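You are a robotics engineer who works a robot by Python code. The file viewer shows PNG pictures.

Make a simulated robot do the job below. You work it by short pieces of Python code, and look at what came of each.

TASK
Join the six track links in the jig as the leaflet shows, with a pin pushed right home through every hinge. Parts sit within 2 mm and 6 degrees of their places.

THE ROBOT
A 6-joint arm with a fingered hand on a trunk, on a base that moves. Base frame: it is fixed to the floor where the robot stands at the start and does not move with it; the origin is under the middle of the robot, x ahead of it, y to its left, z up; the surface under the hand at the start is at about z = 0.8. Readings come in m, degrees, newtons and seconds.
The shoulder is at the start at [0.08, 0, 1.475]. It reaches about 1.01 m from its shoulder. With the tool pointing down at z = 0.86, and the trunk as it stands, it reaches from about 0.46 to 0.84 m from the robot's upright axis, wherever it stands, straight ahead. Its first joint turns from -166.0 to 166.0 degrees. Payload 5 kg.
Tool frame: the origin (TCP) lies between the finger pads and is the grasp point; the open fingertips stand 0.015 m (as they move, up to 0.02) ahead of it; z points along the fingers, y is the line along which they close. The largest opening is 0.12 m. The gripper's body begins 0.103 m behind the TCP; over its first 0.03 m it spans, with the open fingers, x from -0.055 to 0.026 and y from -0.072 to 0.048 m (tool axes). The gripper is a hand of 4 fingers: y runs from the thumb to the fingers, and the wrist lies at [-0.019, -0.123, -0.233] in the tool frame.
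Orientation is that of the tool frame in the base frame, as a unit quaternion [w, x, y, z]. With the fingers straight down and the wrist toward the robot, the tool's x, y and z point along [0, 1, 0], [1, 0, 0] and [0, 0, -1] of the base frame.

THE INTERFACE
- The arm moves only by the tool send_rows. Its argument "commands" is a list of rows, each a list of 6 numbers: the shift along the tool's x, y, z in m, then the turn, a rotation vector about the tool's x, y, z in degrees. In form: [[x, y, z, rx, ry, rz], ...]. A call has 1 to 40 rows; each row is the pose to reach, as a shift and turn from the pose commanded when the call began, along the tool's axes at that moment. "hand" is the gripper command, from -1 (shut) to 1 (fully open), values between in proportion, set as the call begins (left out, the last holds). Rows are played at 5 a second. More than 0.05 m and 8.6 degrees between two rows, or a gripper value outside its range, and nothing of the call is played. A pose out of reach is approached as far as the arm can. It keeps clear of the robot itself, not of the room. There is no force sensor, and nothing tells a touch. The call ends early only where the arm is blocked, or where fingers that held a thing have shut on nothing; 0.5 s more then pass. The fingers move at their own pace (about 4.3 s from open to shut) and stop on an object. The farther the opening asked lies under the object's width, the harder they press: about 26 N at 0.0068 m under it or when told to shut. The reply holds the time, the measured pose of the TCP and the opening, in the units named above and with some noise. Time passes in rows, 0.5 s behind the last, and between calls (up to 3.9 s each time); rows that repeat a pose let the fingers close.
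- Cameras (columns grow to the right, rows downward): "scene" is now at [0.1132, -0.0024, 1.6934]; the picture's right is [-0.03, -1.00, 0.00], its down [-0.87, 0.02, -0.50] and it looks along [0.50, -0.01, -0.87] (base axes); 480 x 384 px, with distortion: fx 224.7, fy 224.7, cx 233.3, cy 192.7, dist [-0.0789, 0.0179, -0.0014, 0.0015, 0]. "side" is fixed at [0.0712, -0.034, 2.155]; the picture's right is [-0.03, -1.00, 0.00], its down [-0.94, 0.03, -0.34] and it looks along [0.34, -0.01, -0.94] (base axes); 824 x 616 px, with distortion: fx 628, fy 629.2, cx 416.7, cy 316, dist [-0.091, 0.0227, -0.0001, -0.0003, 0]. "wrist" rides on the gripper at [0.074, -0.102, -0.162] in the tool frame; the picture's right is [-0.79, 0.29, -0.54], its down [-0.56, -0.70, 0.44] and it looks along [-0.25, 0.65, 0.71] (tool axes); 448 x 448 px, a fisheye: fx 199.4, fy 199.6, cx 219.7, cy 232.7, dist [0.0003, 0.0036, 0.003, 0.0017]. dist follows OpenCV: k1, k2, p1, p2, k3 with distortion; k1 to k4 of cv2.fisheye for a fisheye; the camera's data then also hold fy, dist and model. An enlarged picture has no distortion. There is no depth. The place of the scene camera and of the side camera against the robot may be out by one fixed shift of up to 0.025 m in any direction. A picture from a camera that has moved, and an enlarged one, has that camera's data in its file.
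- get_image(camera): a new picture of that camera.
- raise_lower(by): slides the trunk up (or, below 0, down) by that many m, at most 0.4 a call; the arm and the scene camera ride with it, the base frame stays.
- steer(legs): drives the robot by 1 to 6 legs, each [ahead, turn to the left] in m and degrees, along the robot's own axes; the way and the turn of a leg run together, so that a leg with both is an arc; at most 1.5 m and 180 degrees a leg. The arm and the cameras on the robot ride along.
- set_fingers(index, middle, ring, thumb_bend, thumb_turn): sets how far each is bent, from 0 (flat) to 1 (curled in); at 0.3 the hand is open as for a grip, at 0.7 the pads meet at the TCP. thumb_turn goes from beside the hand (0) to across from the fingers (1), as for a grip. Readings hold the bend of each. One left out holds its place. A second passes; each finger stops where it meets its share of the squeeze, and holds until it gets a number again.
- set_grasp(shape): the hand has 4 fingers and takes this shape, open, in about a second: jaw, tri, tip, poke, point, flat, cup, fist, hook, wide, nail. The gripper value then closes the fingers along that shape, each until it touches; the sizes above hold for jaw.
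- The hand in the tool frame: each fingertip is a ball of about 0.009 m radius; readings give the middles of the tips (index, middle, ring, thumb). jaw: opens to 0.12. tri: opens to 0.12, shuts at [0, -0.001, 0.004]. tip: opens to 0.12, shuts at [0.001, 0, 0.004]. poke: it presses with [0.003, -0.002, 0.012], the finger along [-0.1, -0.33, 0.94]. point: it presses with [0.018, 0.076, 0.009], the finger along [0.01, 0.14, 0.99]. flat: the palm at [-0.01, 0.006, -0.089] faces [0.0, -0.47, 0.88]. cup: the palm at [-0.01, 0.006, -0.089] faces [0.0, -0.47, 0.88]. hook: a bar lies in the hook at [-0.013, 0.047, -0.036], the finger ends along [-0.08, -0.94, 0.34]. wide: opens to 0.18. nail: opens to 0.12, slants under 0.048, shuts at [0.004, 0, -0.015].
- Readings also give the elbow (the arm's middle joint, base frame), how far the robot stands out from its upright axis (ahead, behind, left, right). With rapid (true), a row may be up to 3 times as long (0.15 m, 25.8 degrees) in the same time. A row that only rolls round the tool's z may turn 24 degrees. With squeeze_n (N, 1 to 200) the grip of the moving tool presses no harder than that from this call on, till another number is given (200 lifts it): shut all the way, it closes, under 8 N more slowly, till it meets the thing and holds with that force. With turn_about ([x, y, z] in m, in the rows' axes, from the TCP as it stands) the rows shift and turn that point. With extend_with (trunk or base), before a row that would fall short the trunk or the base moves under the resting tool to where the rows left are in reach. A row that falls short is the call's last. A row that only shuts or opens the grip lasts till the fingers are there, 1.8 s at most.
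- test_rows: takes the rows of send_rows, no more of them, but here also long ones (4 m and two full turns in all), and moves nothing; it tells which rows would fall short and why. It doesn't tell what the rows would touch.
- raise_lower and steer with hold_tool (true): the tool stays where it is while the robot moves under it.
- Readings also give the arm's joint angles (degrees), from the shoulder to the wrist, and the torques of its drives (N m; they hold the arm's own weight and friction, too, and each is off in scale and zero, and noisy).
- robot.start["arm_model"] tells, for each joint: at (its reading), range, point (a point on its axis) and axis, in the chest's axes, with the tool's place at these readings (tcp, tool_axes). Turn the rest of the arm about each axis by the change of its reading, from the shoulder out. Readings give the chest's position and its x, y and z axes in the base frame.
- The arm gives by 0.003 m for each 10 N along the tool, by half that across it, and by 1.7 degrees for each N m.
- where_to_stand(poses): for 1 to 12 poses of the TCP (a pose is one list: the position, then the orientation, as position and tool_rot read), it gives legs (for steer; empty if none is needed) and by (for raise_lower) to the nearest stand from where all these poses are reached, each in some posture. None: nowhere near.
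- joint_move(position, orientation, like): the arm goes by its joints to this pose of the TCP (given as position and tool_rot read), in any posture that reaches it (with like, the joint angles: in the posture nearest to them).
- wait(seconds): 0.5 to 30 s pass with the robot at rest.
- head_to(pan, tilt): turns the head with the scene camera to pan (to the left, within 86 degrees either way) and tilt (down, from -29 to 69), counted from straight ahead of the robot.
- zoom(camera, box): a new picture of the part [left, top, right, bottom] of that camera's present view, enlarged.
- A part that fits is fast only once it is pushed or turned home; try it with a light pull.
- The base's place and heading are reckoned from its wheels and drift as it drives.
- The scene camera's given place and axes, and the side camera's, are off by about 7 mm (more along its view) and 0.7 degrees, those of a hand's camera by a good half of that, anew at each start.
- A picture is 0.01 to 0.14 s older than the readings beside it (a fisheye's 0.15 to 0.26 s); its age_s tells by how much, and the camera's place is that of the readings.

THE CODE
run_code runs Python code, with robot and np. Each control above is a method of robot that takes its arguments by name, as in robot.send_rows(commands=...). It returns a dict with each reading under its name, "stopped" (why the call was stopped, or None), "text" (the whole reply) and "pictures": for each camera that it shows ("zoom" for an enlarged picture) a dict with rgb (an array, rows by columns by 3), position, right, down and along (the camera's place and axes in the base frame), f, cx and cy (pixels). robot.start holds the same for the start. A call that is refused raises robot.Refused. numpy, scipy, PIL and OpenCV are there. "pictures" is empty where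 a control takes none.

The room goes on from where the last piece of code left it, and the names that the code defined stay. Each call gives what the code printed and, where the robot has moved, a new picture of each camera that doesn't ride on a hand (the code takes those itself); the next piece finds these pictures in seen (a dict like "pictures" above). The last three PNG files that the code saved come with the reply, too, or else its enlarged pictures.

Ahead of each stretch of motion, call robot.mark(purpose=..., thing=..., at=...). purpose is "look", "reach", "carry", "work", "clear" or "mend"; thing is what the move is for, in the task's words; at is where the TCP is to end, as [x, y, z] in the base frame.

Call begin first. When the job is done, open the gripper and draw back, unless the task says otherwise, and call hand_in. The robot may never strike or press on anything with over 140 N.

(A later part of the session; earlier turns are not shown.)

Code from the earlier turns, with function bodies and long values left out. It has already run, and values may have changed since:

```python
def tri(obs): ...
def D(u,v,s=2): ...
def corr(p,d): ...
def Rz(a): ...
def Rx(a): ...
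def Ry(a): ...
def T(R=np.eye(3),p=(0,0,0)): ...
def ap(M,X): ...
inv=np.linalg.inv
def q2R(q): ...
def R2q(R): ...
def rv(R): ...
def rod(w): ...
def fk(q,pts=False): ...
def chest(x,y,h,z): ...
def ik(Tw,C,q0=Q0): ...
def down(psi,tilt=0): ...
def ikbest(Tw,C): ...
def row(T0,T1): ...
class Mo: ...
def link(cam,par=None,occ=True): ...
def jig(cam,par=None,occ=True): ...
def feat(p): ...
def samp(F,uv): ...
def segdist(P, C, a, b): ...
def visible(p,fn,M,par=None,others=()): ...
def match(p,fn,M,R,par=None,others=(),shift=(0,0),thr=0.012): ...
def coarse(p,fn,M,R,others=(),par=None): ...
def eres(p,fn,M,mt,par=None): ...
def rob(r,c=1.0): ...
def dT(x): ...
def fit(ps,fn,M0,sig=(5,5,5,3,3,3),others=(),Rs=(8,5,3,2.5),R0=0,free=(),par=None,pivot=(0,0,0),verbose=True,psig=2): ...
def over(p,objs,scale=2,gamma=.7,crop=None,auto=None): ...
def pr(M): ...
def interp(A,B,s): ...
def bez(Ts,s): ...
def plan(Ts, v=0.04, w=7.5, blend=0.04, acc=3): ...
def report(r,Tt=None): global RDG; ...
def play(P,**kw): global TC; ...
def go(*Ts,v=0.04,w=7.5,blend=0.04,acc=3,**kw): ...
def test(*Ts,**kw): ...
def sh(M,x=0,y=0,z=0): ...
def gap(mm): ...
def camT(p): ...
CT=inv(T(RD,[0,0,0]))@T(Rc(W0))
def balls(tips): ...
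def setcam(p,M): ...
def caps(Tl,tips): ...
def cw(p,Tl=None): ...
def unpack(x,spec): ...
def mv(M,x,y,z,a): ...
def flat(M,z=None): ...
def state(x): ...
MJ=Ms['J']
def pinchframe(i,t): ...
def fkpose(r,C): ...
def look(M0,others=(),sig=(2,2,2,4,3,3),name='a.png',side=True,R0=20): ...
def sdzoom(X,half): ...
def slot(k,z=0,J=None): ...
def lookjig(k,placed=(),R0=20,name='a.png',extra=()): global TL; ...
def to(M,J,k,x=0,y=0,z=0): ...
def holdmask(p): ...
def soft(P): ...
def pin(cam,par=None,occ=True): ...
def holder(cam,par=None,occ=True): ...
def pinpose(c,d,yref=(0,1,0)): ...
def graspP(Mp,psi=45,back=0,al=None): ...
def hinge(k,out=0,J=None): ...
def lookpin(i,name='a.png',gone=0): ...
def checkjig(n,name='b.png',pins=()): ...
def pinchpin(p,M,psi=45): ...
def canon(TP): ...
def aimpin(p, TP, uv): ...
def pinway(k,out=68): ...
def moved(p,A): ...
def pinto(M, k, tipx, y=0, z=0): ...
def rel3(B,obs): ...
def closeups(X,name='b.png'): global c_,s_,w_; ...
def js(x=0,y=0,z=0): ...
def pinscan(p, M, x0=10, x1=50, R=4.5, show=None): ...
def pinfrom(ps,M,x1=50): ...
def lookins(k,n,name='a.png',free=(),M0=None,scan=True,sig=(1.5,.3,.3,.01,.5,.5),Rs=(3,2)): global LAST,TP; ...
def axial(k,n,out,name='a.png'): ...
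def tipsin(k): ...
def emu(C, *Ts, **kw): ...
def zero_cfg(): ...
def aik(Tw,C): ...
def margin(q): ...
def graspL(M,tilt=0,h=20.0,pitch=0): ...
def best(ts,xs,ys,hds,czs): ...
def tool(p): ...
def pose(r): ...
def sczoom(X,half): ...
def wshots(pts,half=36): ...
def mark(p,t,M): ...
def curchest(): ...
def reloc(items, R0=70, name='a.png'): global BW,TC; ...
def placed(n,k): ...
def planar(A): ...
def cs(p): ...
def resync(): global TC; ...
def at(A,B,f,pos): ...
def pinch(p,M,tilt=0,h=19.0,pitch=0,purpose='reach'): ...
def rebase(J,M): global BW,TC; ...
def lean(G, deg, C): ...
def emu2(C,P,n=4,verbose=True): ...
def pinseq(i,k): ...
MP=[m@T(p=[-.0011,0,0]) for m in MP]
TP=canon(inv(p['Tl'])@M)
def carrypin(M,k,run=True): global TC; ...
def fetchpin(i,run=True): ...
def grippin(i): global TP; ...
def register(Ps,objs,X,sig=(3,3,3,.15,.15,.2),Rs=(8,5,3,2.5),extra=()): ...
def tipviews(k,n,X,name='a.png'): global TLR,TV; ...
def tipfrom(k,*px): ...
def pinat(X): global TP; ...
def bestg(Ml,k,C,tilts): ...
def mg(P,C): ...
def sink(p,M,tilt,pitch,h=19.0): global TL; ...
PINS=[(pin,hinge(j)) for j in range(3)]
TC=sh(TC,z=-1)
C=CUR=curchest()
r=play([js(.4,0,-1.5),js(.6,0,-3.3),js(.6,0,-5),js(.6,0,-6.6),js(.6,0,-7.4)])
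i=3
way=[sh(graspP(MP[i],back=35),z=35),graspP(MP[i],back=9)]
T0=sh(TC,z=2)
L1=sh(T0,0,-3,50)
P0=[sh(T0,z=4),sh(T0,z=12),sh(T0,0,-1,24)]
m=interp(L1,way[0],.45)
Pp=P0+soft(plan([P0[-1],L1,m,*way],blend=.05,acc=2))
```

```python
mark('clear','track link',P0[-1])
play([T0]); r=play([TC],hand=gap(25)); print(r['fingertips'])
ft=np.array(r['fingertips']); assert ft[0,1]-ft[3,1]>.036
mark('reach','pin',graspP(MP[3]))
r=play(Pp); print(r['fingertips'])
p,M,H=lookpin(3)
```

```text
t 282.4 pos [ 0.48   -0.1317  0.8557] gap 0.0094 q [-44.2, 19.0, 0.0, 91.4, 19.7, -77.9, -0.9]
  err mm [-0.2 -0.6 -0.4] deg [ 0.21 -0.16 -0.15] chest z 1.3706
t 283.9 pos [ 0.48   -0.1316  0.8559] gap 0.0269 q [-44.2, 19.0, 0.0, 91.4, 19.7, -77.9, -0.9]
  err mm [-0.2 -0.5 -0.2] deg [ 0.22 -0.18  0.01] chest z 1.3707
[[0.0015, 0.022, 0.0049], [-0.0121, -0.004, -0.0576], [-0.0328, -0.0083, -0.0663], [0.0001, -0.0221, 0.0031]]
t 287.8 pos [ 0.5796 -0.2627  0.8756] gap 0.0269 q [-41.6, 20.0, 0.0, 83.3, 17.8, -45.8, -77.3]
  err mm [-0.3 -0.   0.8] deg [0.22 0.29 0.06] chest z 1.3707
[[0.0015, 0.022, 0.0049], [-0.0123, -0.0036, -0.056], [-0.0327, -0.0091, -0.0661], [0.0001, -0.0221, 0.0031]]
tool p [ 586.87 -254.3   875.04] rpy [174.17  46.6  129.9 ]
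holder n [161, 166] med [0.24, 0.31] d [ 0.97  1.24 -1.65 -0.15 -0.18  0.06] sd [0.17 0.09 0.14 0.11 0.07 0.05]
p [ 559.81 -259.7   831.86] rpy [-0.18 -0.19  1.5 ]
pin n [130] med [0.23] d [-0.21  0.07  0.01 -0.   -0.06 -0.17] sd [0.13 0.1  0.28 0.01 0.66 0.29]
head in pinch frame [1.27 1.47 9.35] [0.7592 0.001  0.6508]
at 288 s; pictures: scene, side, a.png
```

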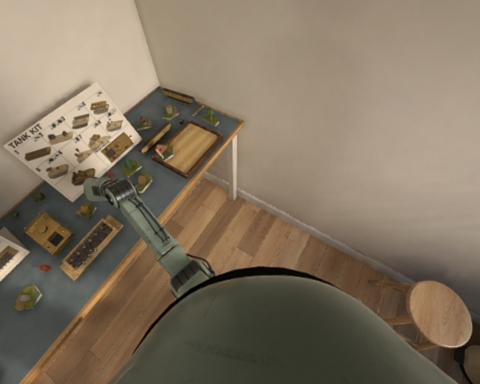

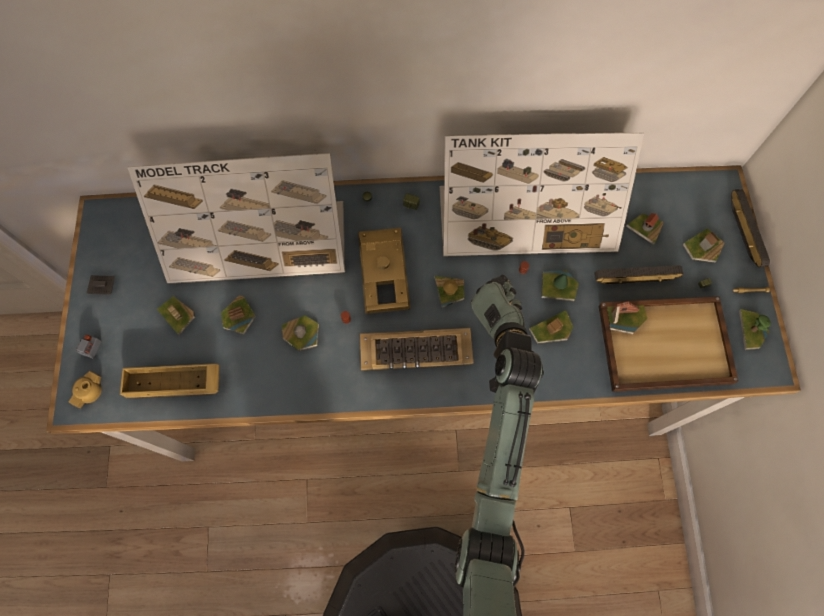

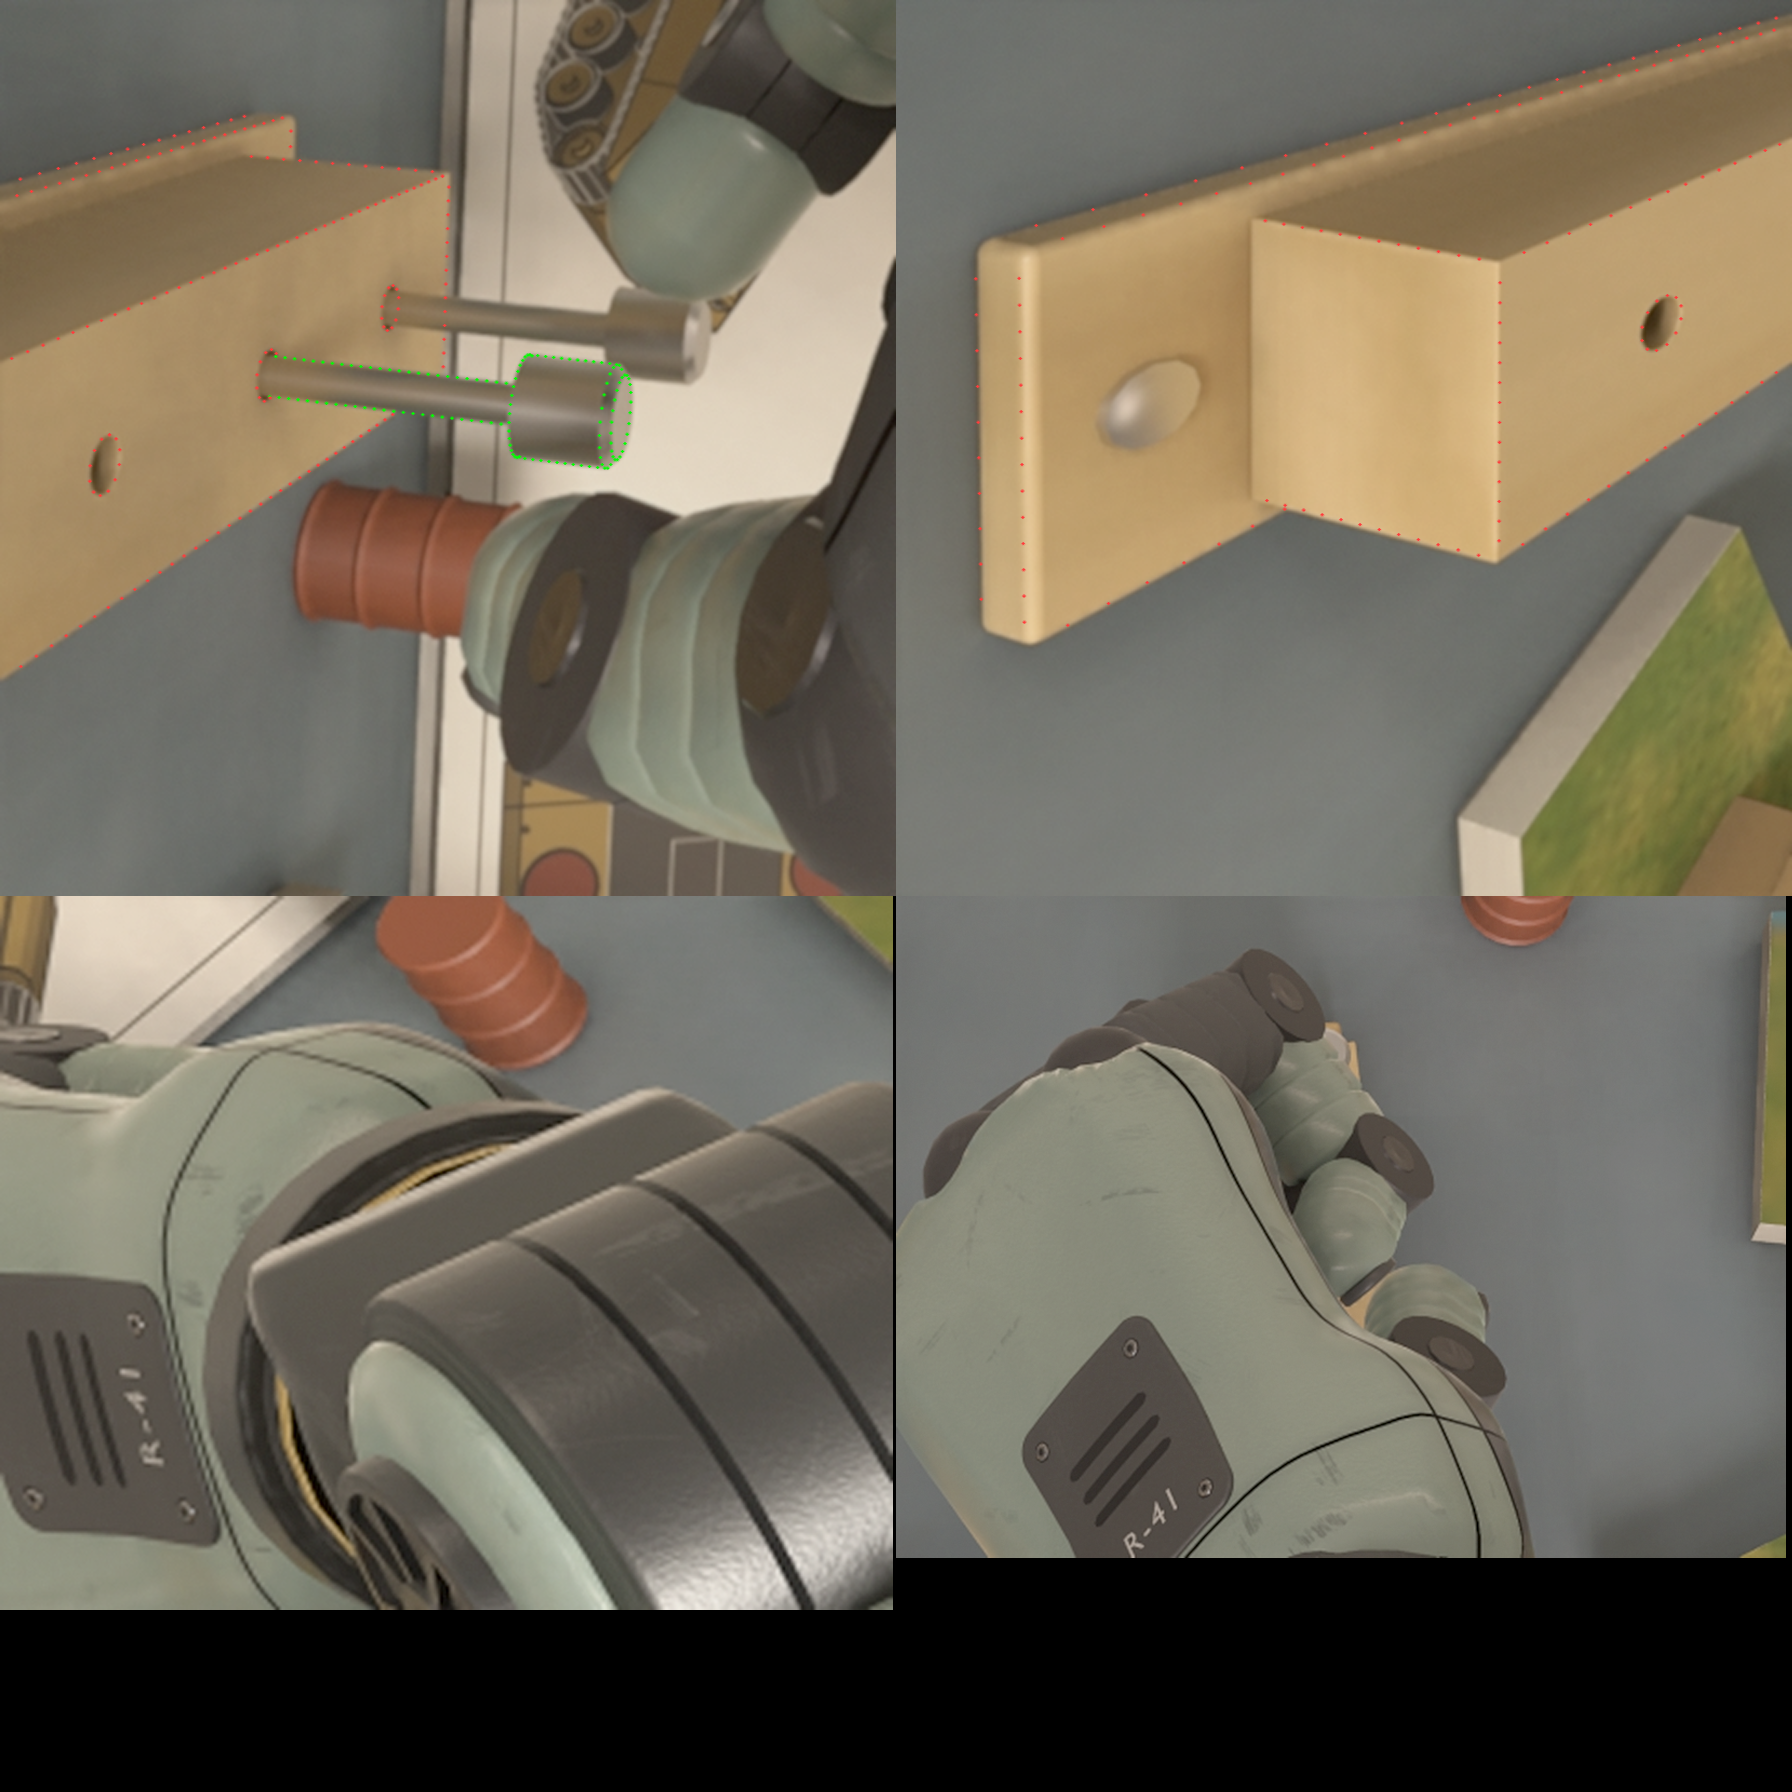

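```python
s,JS,N=checkjig(6,'d.png',[0,1,2]); LN=[MJ@inv(JS)@m for m in N]
pinchpin(p,M)
M=grippin(3)
```

```text
link 1 p [ 0.1   0.27 -0.  ] rpy [ 0.01  0.06 -0.26]
link 2 p [ 0.1   0.15 -0.  ] rpy [-0.12  0.04 -0.23]
link 3 p [ 0.1   0.27 -0.  ] rpy [-0.09  0.01 -0.07]
link 4 p [-0.31  0.15 -0.  ] rpy [-0.06  0.08 -0.22]
link 5 p [-0.5   0.06 -0.  ] rpy [-0.2   0.07 -0.54]
link 6 p [-0.29  0.   -0.  ] rpy [-0.12  0.05  0.81]
t 288.9 pos [ 0.5837 -0.266   0.8683] gap 0.0269 q [-41.5, 20.3, 0.0, 81.0, 18.6, -43.2, -78.8]
  err mm [-1.3  0.   1.1] deg [ 0.12 -0.14 -0.1 ] chest z 1.3707
t 291.0 pos [ 0.5835 -0.2663  0.8685] gap 0.0075 q [-41.5, 20.4, 0.0, 81.0, 18.5, -43.4, -78.7]
  err mm [-1.5 -0.3  1.3] deg [ 0.08  0.04 -0.11] chest z 1.3707
[[0.0031, 0.0105, 0.0055], [-0.0114, -0.004, -0.0661], [-0.0324, -0.0073, -0.0749], [-0.001, -0.013, 0.003]] [0.68, 0.99, 1.0, 0.67, 1.0] [-0.46, 21.2, 0.89, 11.68, 0.65, 1.41, 0.11]
tool p [ 591.62 -256.83  867.51] rpy [173.7   47.28 129.61]
holder n [162, 156] med [0.18, 0.27] d [ 0.38  2.14 -1.01 -0.12 -0.18  0.13] sd [0.16 0.08 0.13 0.11 0.07 0.04]
p [ 559.2  -258.81  832.5 ] rpy [-0.15 -0.19  1.57]
pin n [56] med [0.97] d [ 0.26  0.39  0.08  0.   -0.19  0.58] sd [0.2  0.2  0.29 0.01 0.68 0.49]
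head in pinch frame [ 0.11  0.17 -0.6 ] [0.7723 0.0077 0.6352]
pin n [66, 65] med [0.31, 0.53] d [ 0.06 -0.37 -0.16 -0.    0.6  -2.73] sd [0.23 0.16 0.48 0.01 0.93 0.4 ]
[2.0287 0.7412 3.273 ] [ 0.7471 -0.1279  0.6523]
at 291 s; pictures: scene, side, d.png, b.png
```

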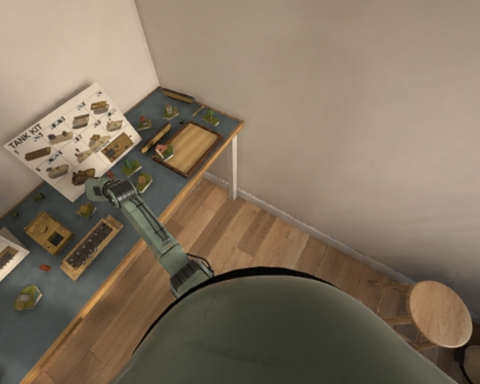

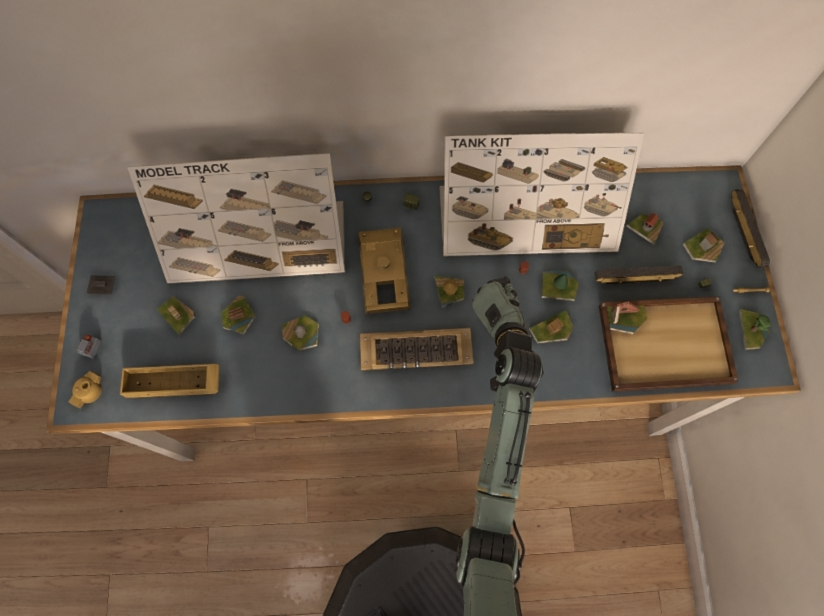

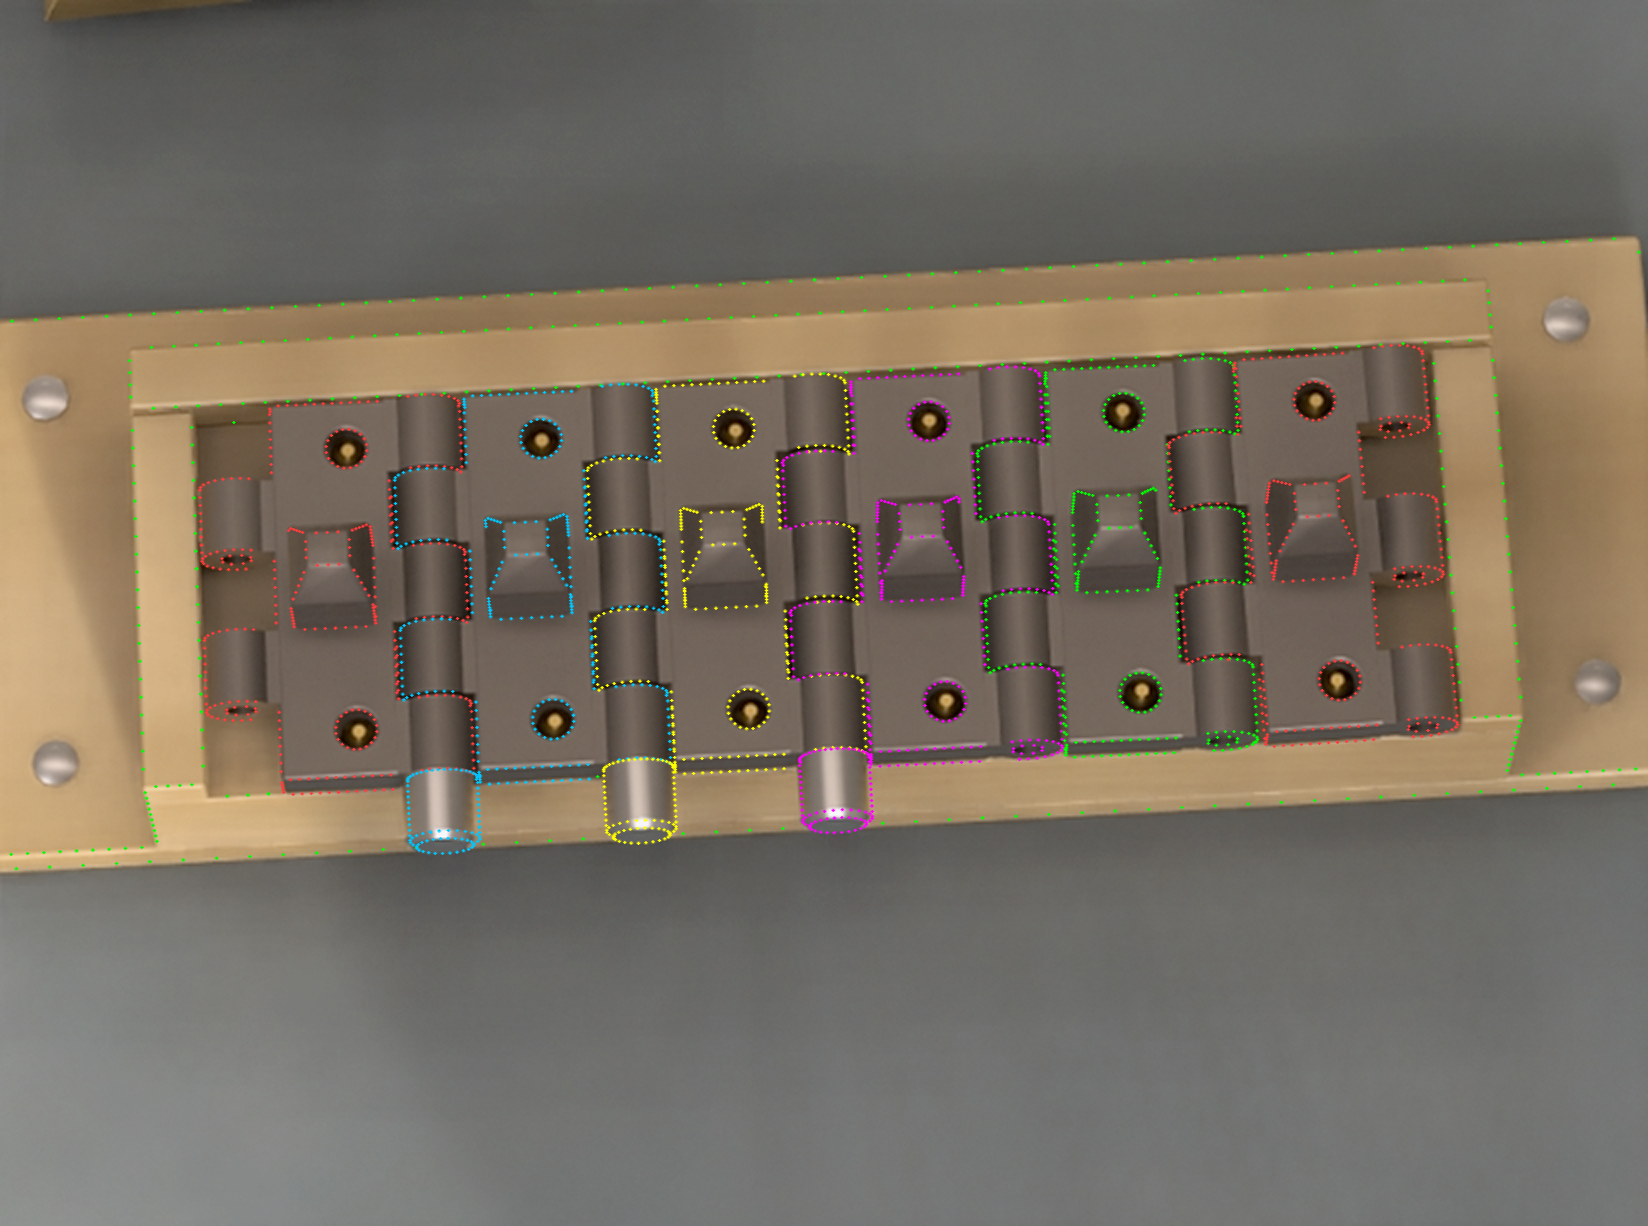

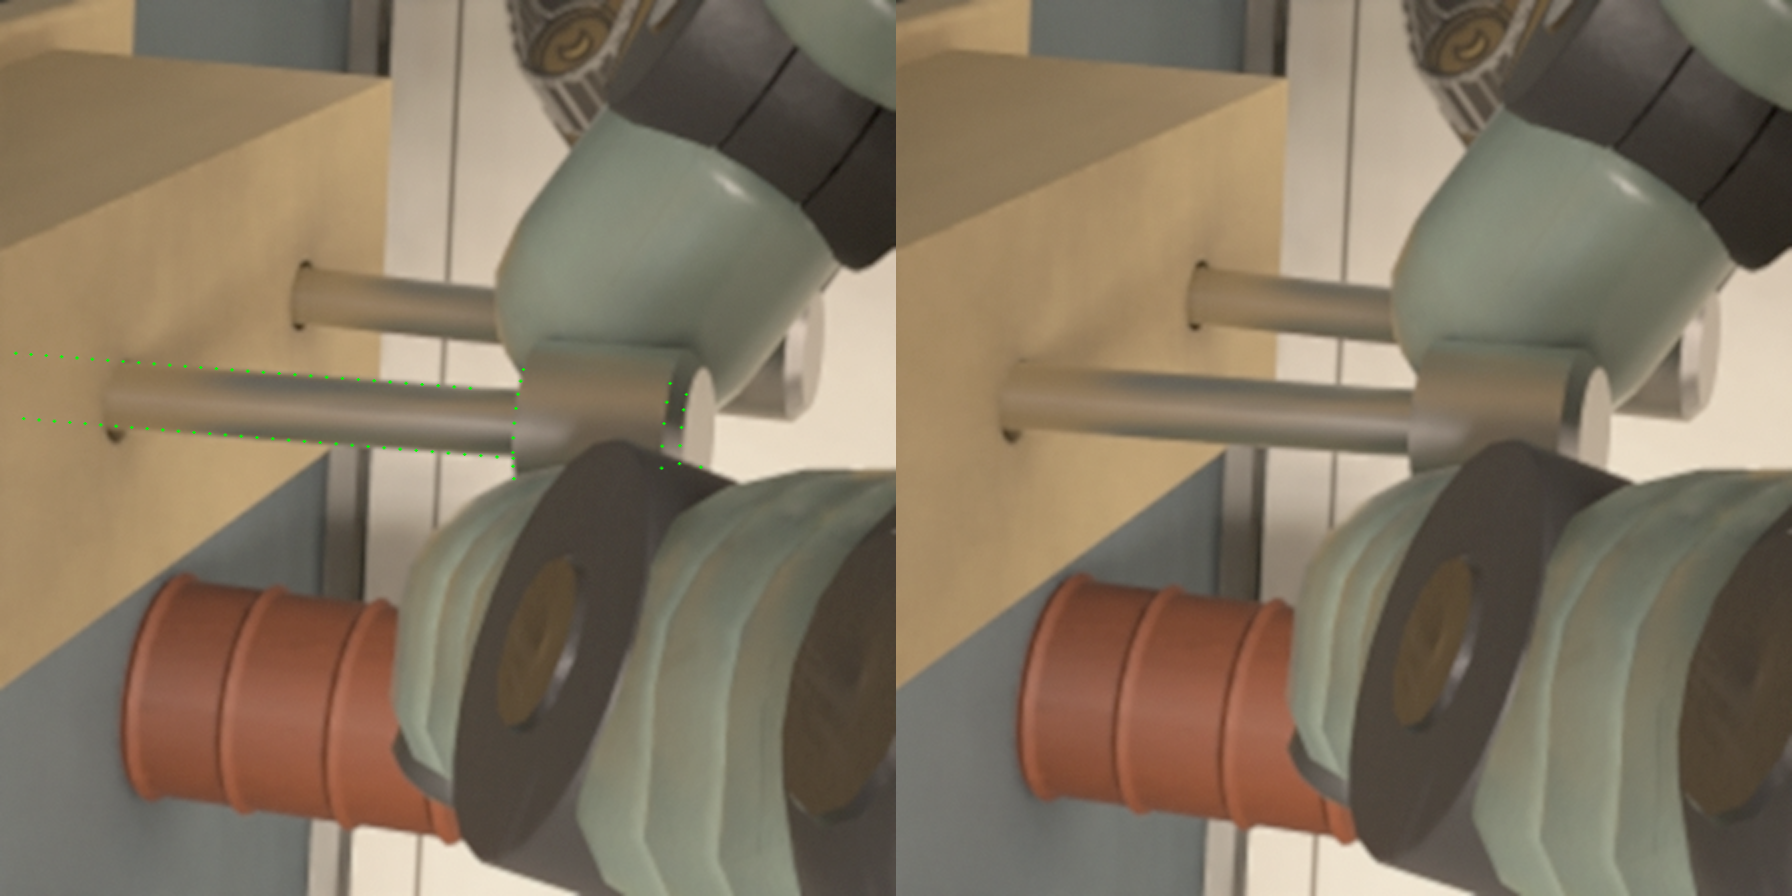

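```python
carrypin(M,3)
k=3
tipviews(k,6,ap(hinge(k,-5),[-.013,0,.002]))
```

```text
tip [ 586. -254.  853.] cam [ 394. -203.  963.]
tip [ 561. -233.  861.] cam [ 371. -168.  967.]
tip [ 533. -208.  872.] cam [ 349. -128.  977.]
tip [ 507. -186.  886.] cam [330. -92. 992.]
tip [ 490. -164.  890.] cam [ 323.  -57. 1001.]
tip [ 481. -143.  887.] cam [ 325.  -27. 1005.]
tip [ 472. -124.  883.] cam [ 328.   -3. 1011.]
tip [ 461. -109.  880.] cam [ 330.   14. 1018.]
tip [449. -96. 876.] cam [ 329.   25. 1026.]
tip [437. -85. 870.] cam [ 326.   29. 1032.]
tip [441. -82. 846.] cam [ 336.   24. 1017.]
28 [23, 24, 24, 24, 24, 24, 20, 17, 14, 12, 9, 7, 5, 3, 2, 1, 1, 0, 0, 0, 1, 1, 1, 2, 2, 4, 4, 5]
every row is in reach
t 297.0 pos [ 0.3757 -0.0883  0.841 ] gap 0.0070 q [-81.6, 1.8, 0.0, 101.7, -51.8, -92.1, 130.2]
  err mm [ 0.3 -0.1  1.6] deg [-0.02  0.14 -0.25] chest z 1.3707
[[0.002, 0.0115, 0.005], [-0.0114, -0.0027, -0.0689], [-0.0327, -0.0052, -0.0777], [0.0016, -0.0125, 0.0032]]
reg [-0.4  -1.07  0.25 -0.23 -0.07 -0.13] n 1198 med 0.34
reg [-0.27 -0.02  0.4   0.07  0.11 -0.09] n 1133 med 0.35
at 297 s; pictures: scene, side, a.png
```

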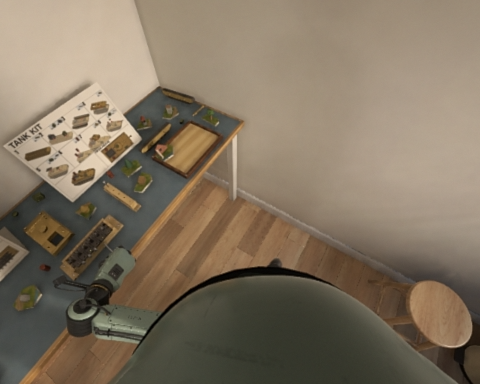

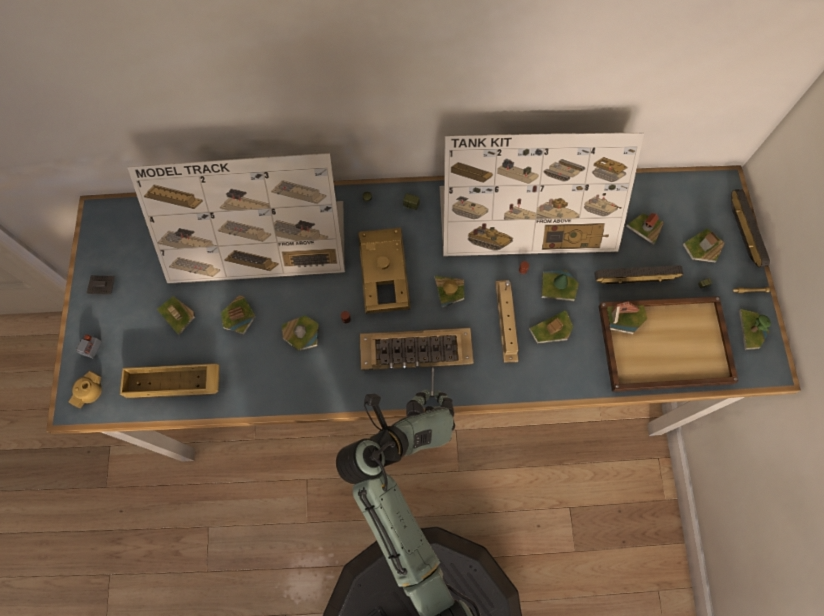

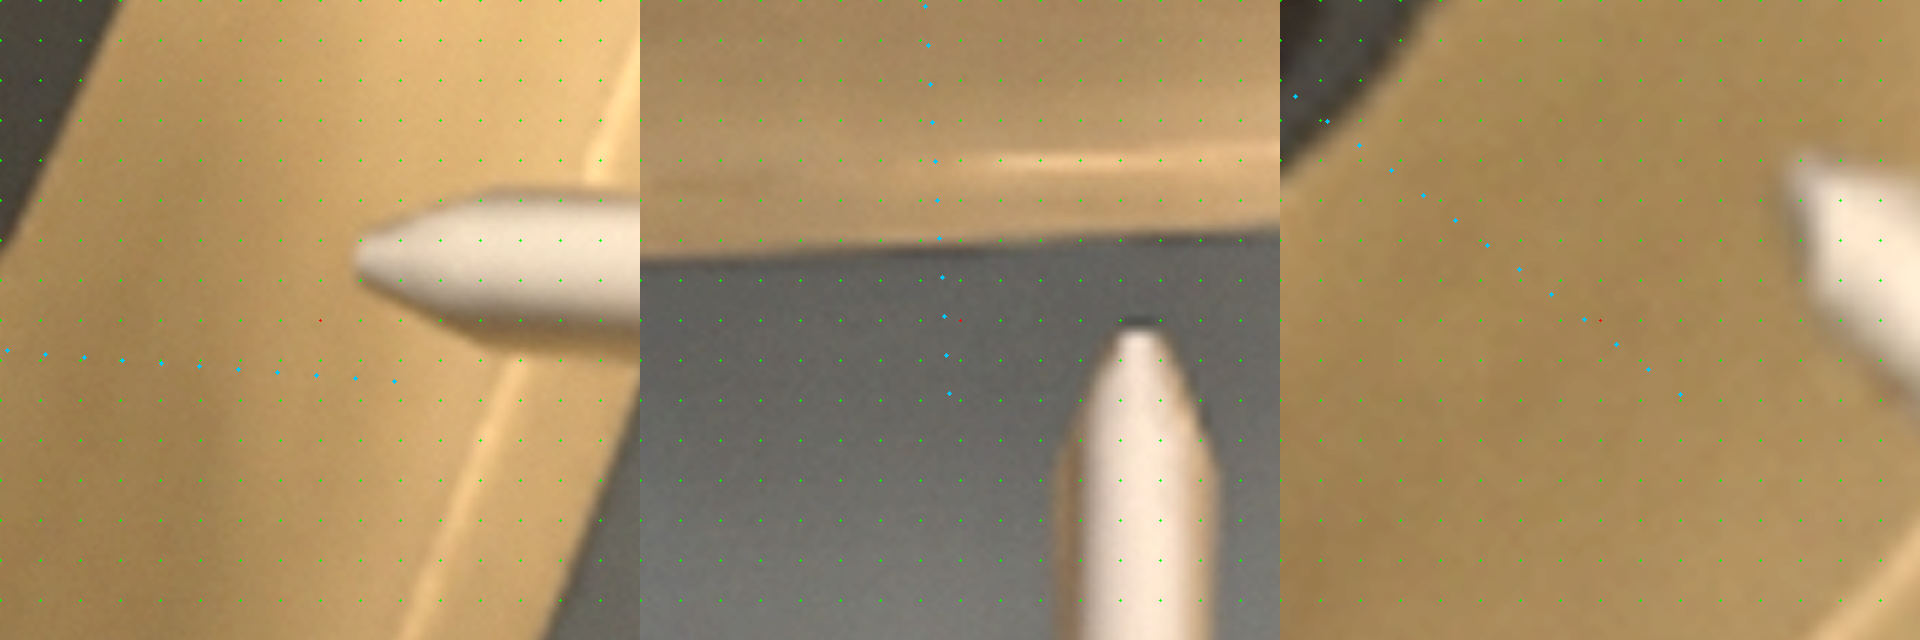

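```python
X=tipfrom(k,(356,258),(1138,320),(1795,157))
M=pinat(X); print(pr(inv(hinge(k,-5))@M),(inv(hinge(k,-5))@M)[:3,0])
G=pinto(M,k,-2,0.3,0); print(pr(TC),pr(G))
for d in (0,20,40,65): 
    g=sh(G,*(MJ[:3,:3]@[d,0,0])); print(np.round(aik(g,C),1),margin(aik(g,C)))
print(robot.test_rows(commands=[row(TC,sh(G,*(MJ[:3,:3]@[d,0,0]))) for d in (0,20,40,65)])['text'].split('\n')[0])
print([j['range'] for j in robot.start['arm_model']['joints']] if 'joints' in robot.start['arm_model'] else robot.start['arm_model'].keys())
```

```text
tip [-11.65  -4.29  -1.48] res [0.54 0.7  0.27] bore [-0.35  0.27  0.05]
fingertips [[-73.3, -11.6, -0.3], [-71.6, 12.4, 1.0]]
length 61.46451134675374
p [-71.49  -0.14  -0.08] rpy [-0.4   1.34 -3.97] [ 0.9973 -0.0692 -0.0234]
p [379.88 -82.33 839.37] rpy [-179.15  -41.04   -6.47] p [389.26 -82.01 839.32] rpy [-178.97  -42.37   -2.63]
[-80.2   0.4   0.  102.1 -51.1 -86.2 128.5] 3.409855961961644
[-79.    3.    0.   99.2 -50.8 -85.1 128.1] 5.961703740216125
[-77.9   5.5   0.   96.1 -50.5 -84.  127.8] 8.543758295992582
[-76.7   8.8   0.   92.  -50.3 -82.5 127.7] 11.823392024754774
every row is in reach
dict_keys(['at', 'range', 'point', 'axis', 'slides', 'tcp', 'tool_axes'])
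at 297 s; pictures: scene, side
```

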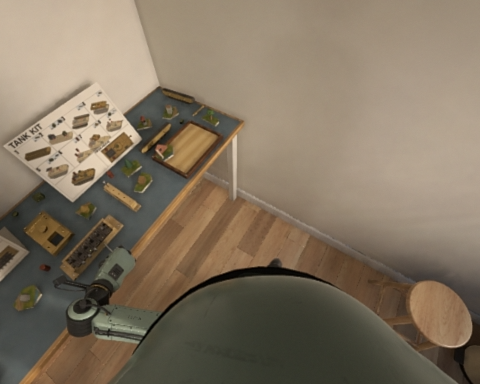

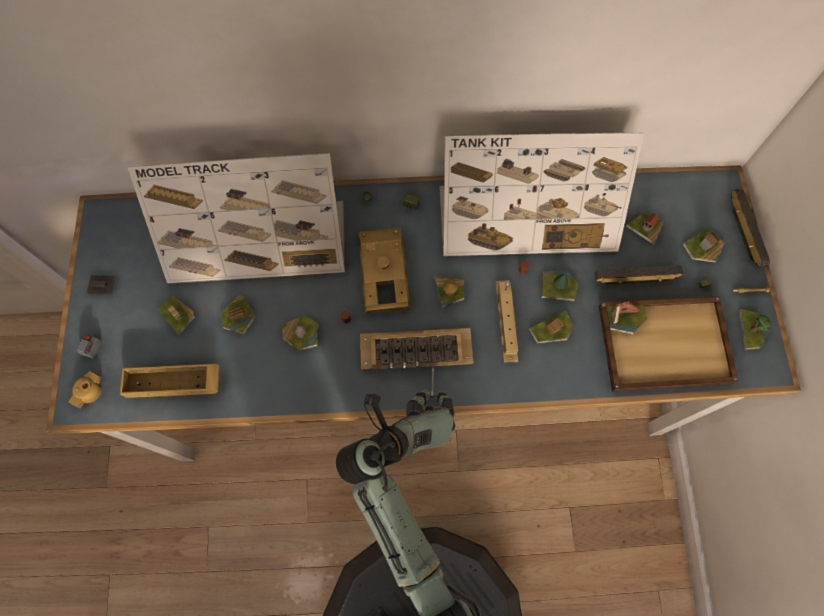

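```python
G=pinto(M,k,-2.3,0.3,0)
mark('carry','pin',G)
r=play([interp(TC,G,a) for a in (.35,.7,.93,.99,1)]); print(r['fingertips'],r['joint torques'])
tipviews(k,6,ap(hinge(k,-5),[-.002,0,0]))
```

```text
t 298.3 pos [ 0.3828 -0.0884  0.8402] gap 0.0078 q [-80.3, 0.3, 0.0, 102.7, -50.9, -86.5, 128.2]
  err mm [-1.7 -0.4  0.9] deg [ 0.12 -0.06  0.04] chest z 1.3707
[[0.002, 0.0115, 0.005], [-0.0114, -0.0027, -0.0689], [-0.0328, -0.0046, -0.0771], [0.0009, -0.0128, 0.0033]] [0.15, 11.24, 1.42, 10.12, -1.65, 0.45, -0.01]
reg [-0.4  -0.74  0.35 -0.26  0.05 -0.2 ] n 1155 med 0.35
reg [-0.35 -0.03  0.52  0.08  0.12 -0.07] n 1122 med 0.34
at 298 s; pictures: scene, side, a.png
```

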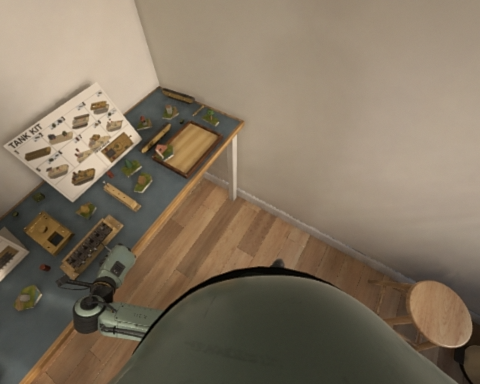

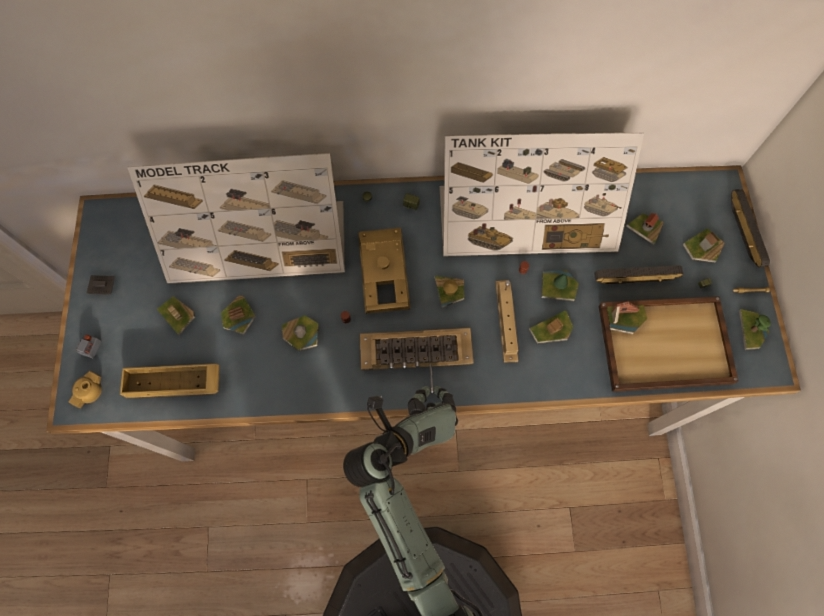

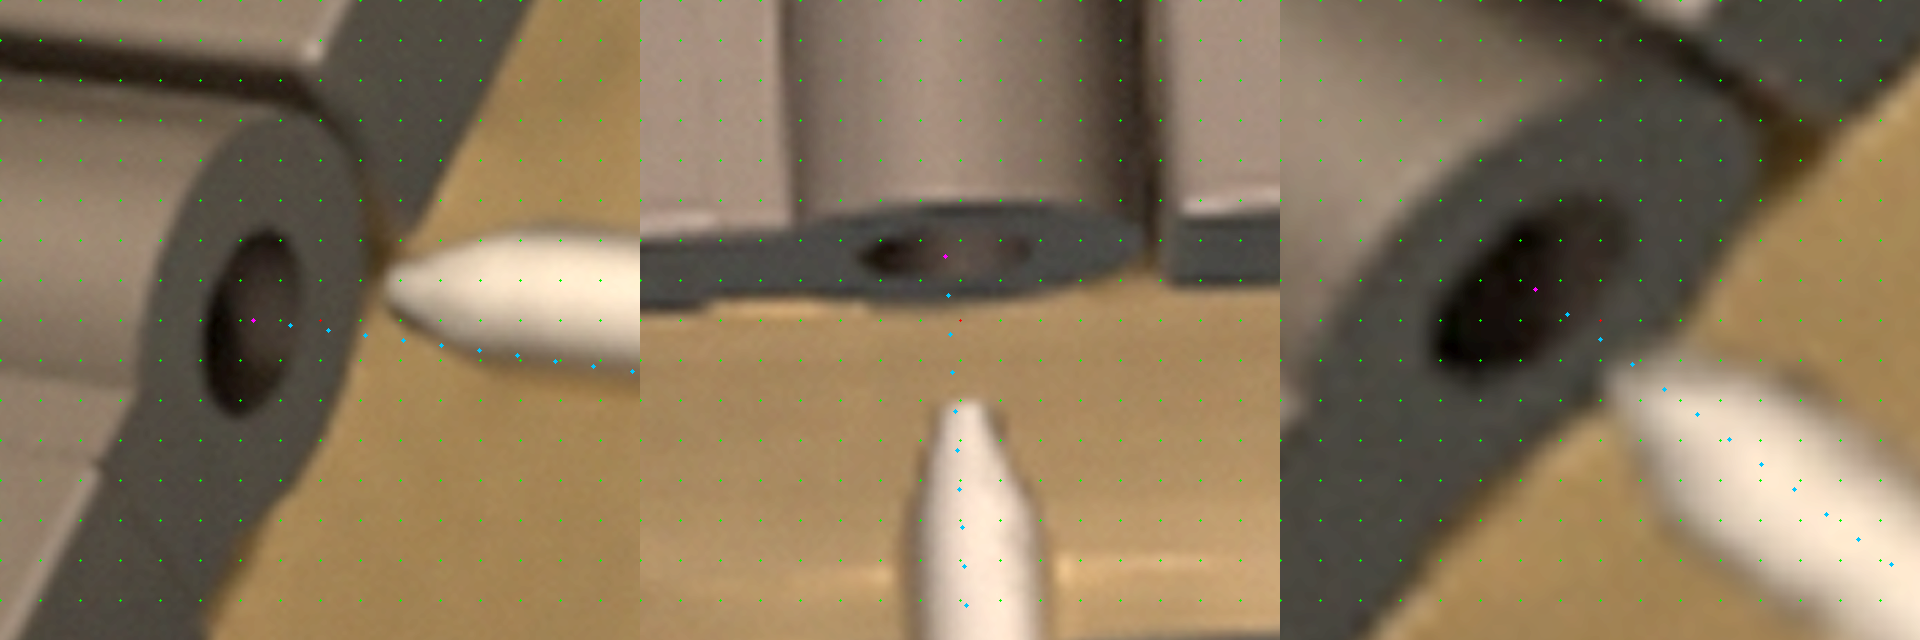

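```python
X=tipfrom(k,(385,285),(967,390),(1606,366))
X2=tipfrom(k,(385,285),(967,390),None)
X3=tipfrom(k,(385,285),None,(1606,366))
for q,uv,z in TV:
    d=inv(hinge(k,-5))[:3,:3]@(X-q['position']); print(d/np.linalg.norm(d))
M=pinat(X); print(pr(inv(hinge(k,-5))@M))
```

```text
tip [-4.56  0.22  2.34] res [0.12 0.21 0.21] bore [-0.35  0.27  0.05]
fingertips [[-63.4, -11.5, -1.1], [-63.9, 12.8, -0.3]]
tip [-4.37 -0.01  1.89] res [0.05 0.05] bore [-0.35  0.27  0.05]
fingertips [[-63.4, -11.5, -1.1], [-63.9, 12.8, -0.3]]
tip [-4.84  0.41  2.67] res [0.06 0.06] bore [-0.35  0.27  0.05]
fingertips [[-63.4, -11.5, -1.1], [-63.9, 12.8, -0.3]]
[ 0.4864 -0.4479 -0.7502]
[ 0.264  -0.0394 -0.9637]
[ 0.574   0.0593 -0.8167]
length 59.670982444845784
p [-64.46   0.18  -1.15] rpy [ 0.02 -3.33  0.04]
at 298 s; pictures: none, as the robot has not moved
```

```python
Mt=M.copy(); TPt=TP.copy()
R_=lookins(k,6,'b.png',M0=Mt,scan=False)
tipviews(k,6,ap(hinge(k,-5),[-.002,0,0]))
```

```text
jig n [67, 105] med [0.29, 0.24] d [-1.58 -0.05  1.08  0.01 -0.07 -0.02] sd [0.28 1.71 0.35 0.13 0.13 0.12]
pin n [69, 120] med [1.19, 0.94] d [-0.13 -0.09  0.07  0.    0.04  0.13] sd [0.27 0.16 0.24 0.01 0.39 0.24]
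bore [-0.38  0.34  0.48] link p [-0.32  0.13  0.24] rpy [-0.58  0.19 -0.32]
tip [-4.69  0.26  2.37] head face [-59.59   0.1   -0.79] | in tool [ 0.59 -0.13  3.94] [ 0.7759 -0.0609  0.6279] | tool-cmd [ 0.54 -0.49 -0.2 ]
reg [-0.42 -0.74  0.37 -0.25  0.06 -0.2 ] n 1154 med 0.36
reg [-0.36 -0.04  0.54  0.08  0.13 -0.06] n 1125 med 0.34
at 298 s; pictures: b.png, a.png
```

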